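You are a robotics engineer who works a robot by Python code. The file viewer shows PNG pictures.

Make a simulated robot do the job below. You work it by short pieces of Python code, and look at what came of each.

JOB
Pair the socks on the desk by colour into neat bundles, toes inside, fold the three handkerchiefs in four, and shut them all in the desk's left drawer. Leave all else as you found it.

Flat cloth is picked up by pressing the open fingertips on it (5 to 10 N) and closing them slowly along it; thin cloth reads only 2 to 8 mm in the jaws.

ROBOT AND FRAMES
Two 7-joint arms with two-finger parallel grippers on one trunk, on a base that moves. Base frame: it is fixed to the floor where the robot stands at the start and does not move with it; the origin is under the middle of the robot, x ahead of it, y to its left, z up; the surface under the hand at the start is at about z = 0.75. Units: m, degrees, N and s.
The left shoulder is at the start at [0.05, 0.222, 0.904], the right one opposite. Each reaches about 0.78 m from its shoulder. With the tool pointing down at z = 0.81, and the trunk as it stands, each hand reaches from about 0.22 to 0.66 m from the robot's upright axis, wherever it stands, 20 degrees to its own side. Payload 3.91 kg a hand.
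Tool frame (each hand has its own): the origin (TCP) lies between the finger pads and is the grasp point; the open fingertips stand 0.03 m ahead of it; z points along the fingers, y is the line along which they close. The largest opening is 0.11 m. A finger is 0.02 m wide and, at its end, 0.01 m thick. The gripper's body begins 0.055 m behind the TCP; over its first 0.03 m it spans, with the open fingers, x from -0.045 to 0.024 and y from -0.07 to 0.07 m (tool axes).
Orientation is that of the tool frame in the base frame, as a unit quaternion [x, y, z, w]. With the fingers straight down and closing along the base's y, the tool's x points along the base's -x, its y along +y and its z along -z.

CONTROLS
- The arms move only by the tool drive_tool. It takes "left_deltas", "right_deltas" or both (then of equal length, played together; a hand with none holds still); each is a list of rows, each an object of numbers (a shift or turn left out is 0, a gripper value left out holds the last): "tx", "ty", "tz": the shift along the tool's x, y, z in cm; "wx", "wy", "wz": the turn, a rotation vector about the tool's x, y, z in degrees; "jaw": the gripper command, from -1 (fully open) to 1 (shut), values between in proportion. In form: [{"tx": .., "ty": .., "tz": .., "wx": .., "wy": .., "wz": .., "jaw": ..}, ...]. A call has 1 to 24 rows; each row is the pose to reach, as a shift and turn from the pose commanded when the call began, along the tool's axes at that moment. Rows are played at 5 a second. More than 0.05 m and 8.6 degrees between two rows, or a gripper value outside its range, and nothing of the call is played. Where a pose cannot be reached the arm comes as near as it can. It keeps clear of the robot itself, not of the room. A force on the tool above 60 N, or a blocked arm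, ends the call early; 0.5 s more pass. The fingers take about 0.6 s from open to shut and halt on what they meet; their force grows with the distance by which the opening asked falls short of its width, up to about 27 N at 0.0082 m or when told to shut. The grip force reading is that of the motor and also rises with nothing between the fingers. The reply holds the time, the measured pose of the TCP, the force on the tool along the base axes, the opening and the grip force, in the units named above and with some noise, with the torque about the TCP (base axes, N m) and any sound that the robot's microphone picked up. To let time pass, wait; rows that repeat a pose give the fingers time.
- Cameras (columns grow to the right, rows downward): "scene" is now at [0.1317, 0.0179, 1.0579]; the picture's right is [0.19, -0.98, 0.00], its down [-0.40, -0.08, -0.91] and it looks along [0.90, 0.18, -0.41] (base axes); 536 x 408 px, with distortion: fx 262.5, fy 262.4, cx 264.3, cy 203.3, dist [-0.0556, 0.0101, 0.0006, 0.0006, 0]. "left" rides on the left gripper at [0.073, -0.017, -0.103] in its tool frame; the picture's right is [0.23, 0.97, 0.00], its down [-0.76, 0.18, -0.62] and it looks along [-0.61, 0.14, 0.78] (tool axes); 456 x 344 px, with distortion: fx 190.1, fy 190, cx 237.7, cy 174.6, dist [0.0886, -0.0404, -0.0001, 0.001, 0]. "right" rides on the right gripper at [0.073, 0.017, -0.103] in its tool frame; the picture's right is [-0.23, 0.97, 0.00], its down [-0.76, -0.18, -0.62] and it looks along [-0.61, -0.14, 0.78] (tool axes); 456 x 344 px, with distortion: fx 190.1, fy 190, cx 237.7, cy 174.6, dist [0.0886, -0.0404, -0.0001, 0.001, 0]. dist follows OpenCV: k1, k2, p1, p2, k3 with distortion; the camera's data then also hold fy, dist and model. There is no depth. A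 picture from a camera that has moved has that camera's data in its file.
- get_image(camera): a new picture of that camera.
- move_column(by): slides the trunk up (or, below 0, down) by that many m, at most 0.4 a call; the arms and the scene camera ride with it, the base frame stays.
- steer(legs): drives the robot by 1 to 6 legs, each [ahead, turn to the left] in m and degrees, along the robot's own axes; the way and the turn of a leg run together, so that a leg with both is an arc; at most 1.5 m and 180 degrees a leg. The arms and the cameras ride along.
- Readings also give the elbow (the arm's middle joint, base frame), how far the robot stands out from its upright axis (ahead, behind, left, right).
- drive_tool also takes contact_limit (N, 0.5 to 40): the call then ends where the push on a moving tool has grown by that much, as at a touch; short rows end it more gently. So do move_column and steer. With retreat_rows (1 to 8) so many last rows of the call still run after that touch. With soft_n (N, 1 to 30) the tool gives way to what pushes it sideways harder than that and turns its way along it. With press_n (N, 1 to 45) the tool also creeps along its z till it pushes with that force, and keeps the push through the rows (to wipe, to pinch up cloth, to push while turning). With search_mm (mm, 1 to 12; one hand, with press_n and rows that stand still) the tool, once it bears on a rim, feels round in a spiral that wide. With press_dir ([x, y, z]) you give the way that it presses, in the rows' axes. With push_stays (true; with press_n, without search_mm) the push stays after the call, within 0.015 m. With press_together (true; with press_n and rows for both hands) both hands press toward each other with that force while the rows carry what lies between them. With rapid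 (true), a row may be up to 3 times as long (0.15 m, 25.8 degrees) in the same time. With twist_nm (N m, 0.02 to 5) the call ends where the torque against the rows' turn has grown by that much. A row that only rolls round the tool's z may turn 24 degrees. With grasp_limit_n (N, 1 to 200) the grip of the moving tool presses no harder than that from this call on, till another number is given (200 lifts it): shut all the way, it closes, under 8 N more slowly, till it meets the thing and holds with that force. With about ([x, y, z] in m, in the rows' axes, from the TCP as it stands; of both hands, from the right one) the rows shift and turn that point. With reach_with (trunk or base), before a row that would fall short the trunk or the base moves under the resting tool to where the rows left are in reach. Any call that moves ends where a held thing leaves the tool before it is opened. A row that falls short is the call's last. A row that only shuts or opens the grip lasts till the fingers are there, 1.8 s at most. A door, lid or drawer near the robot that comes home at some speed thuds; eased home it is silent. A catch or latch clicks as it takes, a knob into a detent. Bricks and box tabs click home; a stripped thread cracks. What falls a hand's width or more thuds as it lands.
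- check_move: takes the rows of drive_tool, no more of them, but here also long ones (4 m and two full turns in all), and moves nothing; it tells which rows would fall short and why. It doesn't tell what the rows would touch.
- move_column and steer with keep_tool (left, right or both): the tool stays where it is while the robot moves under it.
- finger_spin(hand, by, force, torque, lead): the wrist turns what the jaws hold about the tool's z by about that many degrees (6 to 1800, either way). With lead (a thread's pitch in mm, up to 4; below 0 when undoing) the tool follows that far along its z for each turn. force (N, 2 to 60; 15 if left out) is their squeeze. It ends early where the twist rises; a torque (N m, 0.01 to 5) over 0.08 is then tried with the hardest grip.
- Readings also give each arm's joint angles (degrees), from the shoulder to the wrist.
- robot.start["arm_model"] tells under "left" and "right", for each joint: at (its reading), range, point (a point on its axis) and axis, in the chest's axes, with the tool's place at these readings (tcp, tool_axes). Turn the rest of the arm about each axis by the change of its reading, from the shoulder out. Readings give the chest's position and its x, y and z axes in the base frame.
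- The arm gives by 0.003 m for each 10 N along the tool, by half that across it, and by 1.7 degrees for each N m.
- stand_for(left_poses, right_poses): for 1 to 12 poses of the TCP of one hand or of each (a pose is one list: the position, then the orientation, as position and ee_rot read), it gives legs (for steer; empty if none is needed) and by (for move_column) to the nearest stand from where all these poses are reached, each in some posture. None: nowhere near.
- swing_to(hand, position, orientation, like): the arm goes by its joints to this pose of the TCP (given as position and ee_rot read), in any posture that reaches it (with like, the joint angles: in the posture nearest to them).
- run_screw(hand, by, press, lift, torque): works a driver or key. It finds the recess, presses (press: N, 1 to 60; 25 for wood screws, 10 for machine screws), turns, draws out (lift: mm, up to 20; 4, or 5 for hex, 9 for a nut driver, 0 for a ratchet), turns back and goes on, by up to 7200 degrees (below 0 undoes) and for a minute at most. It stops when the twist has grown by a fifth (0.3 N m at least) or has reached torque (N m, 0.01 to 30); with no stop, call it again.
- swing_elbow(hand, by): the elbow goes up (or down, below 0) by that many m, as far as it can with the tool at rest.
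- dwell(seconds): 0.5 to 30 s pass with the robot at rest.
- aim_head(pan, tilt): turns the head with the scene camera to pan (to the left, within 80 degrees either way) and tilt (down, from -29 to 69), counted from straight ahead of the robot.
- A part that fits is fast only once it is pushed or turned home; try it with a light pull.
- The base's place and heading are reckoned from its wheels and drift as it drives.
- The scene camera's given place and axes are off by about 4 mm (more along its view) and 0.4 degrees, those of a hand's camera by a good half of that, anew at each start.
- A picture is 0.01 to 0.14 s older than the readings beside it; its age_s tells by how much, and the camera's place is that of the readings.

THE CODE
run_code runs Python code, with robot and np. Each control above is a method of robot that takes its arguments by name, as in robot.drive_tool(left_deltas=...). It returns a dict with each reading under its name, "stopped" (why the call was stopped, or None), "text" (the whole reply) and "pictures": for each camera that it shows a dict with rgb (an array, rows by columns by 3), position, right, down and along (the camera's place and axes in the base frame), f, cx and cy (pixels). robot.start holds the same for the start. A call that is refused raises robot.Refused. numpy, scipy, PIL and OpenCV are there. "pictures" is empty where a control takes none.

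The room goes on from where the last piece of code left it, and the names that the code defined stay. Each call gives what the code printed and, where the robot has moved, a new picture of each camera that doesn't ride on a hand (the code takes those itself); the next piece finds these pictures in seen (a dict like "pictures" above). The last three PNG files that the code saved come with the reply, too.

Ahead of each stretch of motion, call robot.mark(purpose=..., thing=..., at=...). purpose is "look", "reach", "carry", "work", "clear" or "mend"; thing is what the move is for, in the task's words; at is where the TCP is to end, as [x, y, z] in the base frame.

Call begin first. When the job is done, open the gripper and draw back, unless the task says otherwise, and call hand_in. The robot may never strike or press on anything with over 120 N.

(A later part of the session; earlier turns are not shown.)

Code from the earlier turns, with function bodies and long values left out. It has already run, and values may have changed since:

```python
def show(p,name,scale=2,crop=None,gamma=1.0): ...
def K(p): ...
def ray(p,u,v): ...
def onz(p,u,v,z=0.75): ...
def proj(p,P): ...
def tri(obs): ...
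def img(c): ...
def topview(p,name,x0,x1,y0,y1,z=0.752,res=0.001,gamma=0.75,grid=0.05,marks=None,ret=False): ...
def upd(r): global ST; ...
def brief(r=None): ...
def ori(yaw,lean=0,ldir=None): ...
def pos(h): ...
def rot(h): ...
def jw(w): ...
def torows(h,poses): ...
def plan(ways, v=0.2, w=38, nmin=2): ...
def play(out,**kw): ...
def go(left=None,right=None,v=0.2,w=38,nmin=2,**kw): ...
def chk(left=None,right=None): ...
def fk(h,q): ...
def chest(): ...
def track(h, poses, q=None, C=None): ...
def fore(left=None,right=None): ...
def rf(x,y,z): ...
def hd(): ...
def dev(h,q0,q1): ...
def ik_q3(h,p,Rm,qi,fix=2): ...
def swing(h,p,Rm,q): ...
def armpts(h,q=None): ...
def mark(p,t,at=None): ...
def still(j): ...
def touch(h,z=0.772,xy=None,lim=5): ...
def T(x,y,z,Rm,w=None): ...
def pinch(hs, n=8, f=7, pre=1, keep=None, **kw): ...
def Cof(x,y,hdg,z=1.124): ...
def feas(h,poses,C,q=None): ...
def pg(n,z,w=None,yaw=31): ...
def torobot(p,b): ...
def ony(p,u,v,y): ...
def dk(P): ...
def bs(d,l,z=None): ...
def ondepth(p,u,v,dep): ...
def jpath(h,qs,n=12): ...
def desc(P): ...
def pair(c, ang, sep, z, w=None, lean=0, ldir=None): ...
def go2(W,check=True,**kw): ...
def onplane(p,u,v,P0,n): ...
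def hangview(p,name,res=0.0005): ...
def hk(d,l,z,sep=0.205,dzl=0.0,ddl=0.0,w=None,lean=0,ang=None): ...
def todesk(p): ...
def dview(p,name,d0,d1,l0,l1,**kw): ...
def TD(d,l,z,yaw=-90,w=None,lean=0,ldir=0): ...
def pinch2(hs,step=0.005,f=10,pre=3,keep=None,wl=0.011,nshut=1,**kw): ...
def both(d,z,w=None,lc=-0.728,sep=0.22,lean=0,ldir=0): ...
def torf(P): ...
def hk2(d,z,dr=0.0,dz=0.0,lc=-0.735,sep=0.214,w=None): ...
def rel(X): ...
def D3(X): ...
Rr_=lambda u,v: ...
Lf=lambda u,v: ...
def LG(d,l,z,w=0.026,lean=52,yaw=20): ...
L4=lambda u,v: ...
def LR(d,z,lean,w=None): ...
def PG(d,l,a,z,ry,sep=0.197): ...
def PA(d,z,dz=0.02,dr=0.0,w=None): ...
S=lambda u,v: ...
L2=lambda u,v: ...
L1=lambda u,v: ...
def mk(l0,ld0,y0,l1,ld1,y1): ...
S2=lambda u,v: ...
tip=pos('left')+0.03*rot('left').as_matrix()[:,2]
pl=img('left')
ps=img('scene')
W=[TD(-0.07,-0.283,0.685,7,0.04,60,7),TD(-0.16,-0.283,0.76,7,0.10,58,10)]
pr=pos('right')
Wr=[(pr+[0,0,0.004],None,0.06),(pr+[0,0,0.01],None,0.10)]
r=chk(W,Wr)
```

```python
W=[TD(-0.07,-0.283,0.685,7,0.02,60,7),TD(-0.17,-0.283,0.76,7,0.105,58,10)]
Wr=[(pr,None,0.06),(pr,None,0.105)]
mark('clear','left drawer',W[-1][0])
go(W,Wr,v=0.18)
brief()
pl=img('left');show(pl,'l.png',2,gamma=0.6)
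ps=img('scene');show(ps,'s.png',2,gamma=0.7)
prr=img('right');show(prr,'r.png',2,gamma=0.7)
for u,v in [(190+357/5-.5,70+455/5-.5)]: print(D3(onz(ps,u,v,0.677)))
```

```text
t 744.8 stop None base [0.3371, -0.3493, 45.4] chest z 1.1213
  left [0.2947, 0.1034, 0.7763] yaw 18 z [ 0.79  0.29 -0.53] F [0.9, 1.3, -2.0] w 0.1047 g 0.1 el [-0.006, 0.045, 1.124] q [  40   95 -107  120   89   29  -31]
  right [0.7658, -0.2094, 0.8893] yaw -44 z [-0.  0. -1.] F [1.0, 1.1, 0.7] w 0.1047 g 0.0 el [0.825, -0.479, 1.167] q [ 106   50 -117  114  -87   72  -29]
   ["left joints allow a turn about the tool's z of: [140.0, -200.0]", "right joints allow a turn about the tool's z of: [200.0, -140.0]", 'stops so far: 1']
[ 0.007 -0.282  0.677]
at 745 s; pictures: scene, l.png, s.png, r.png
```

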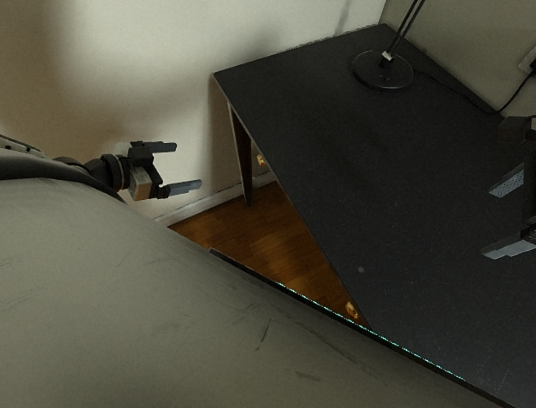

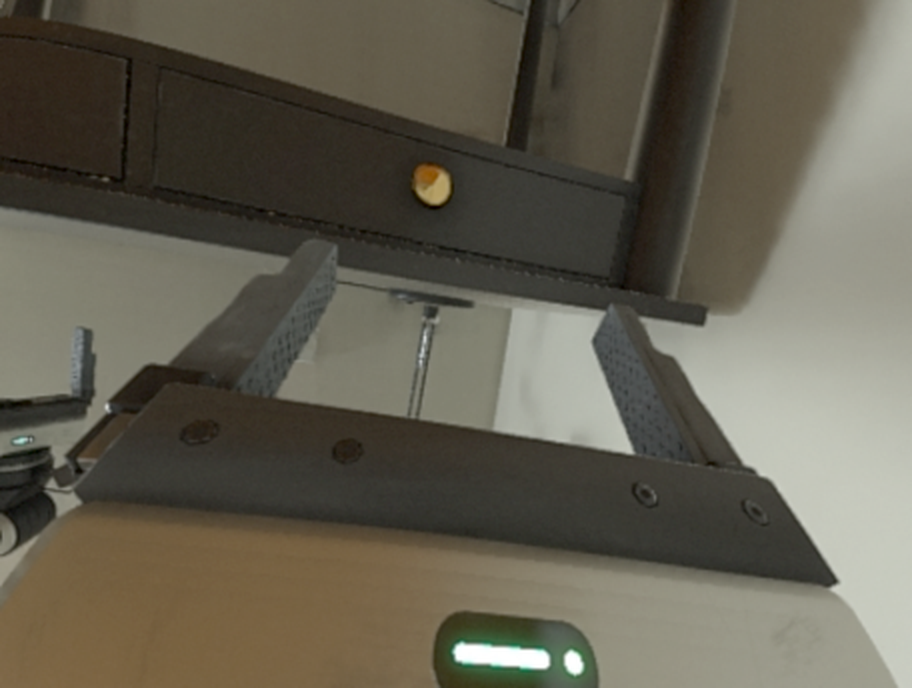

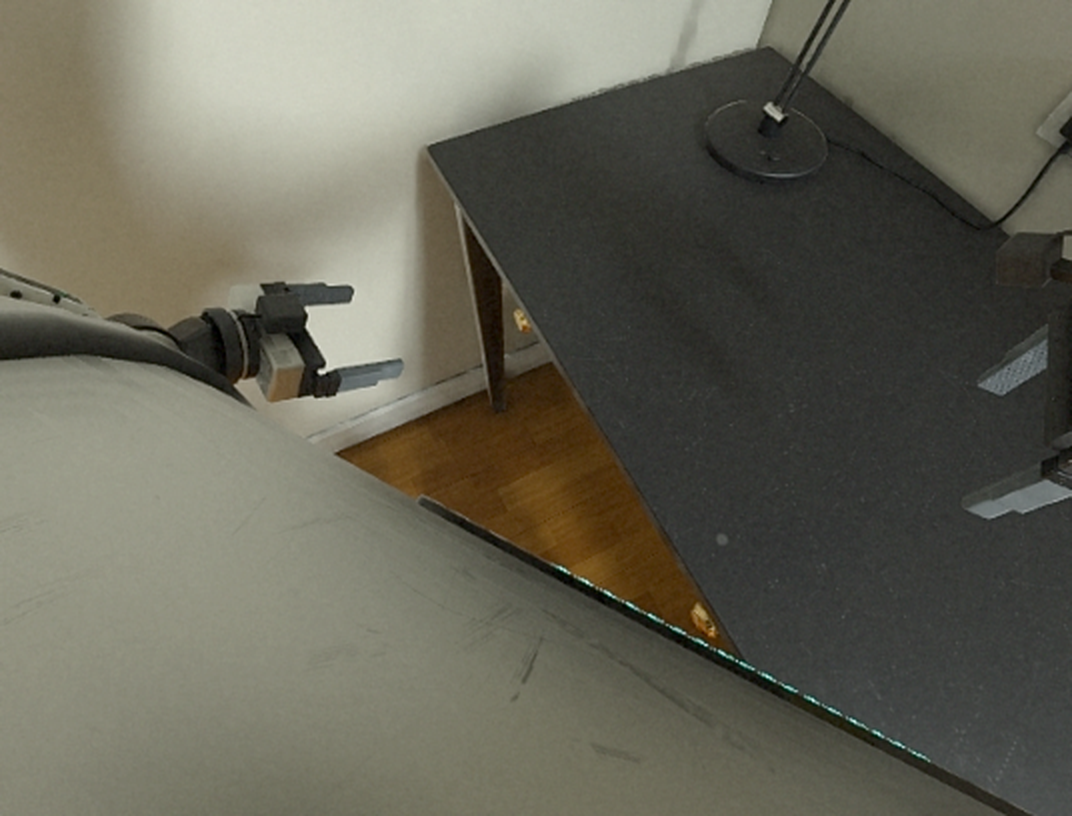

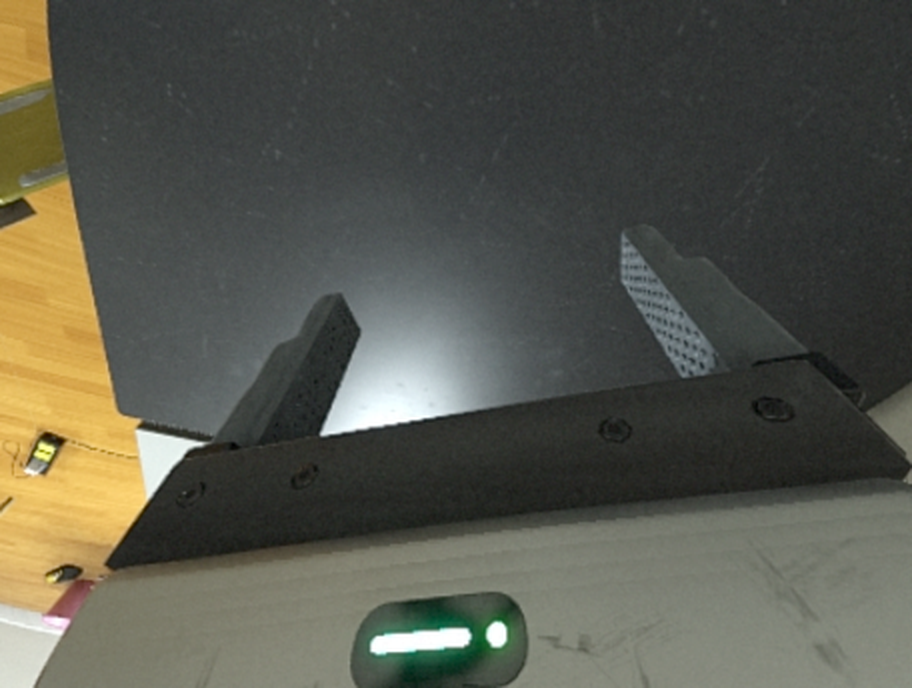

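Request:
hand_in()

```text
Handed in.
```

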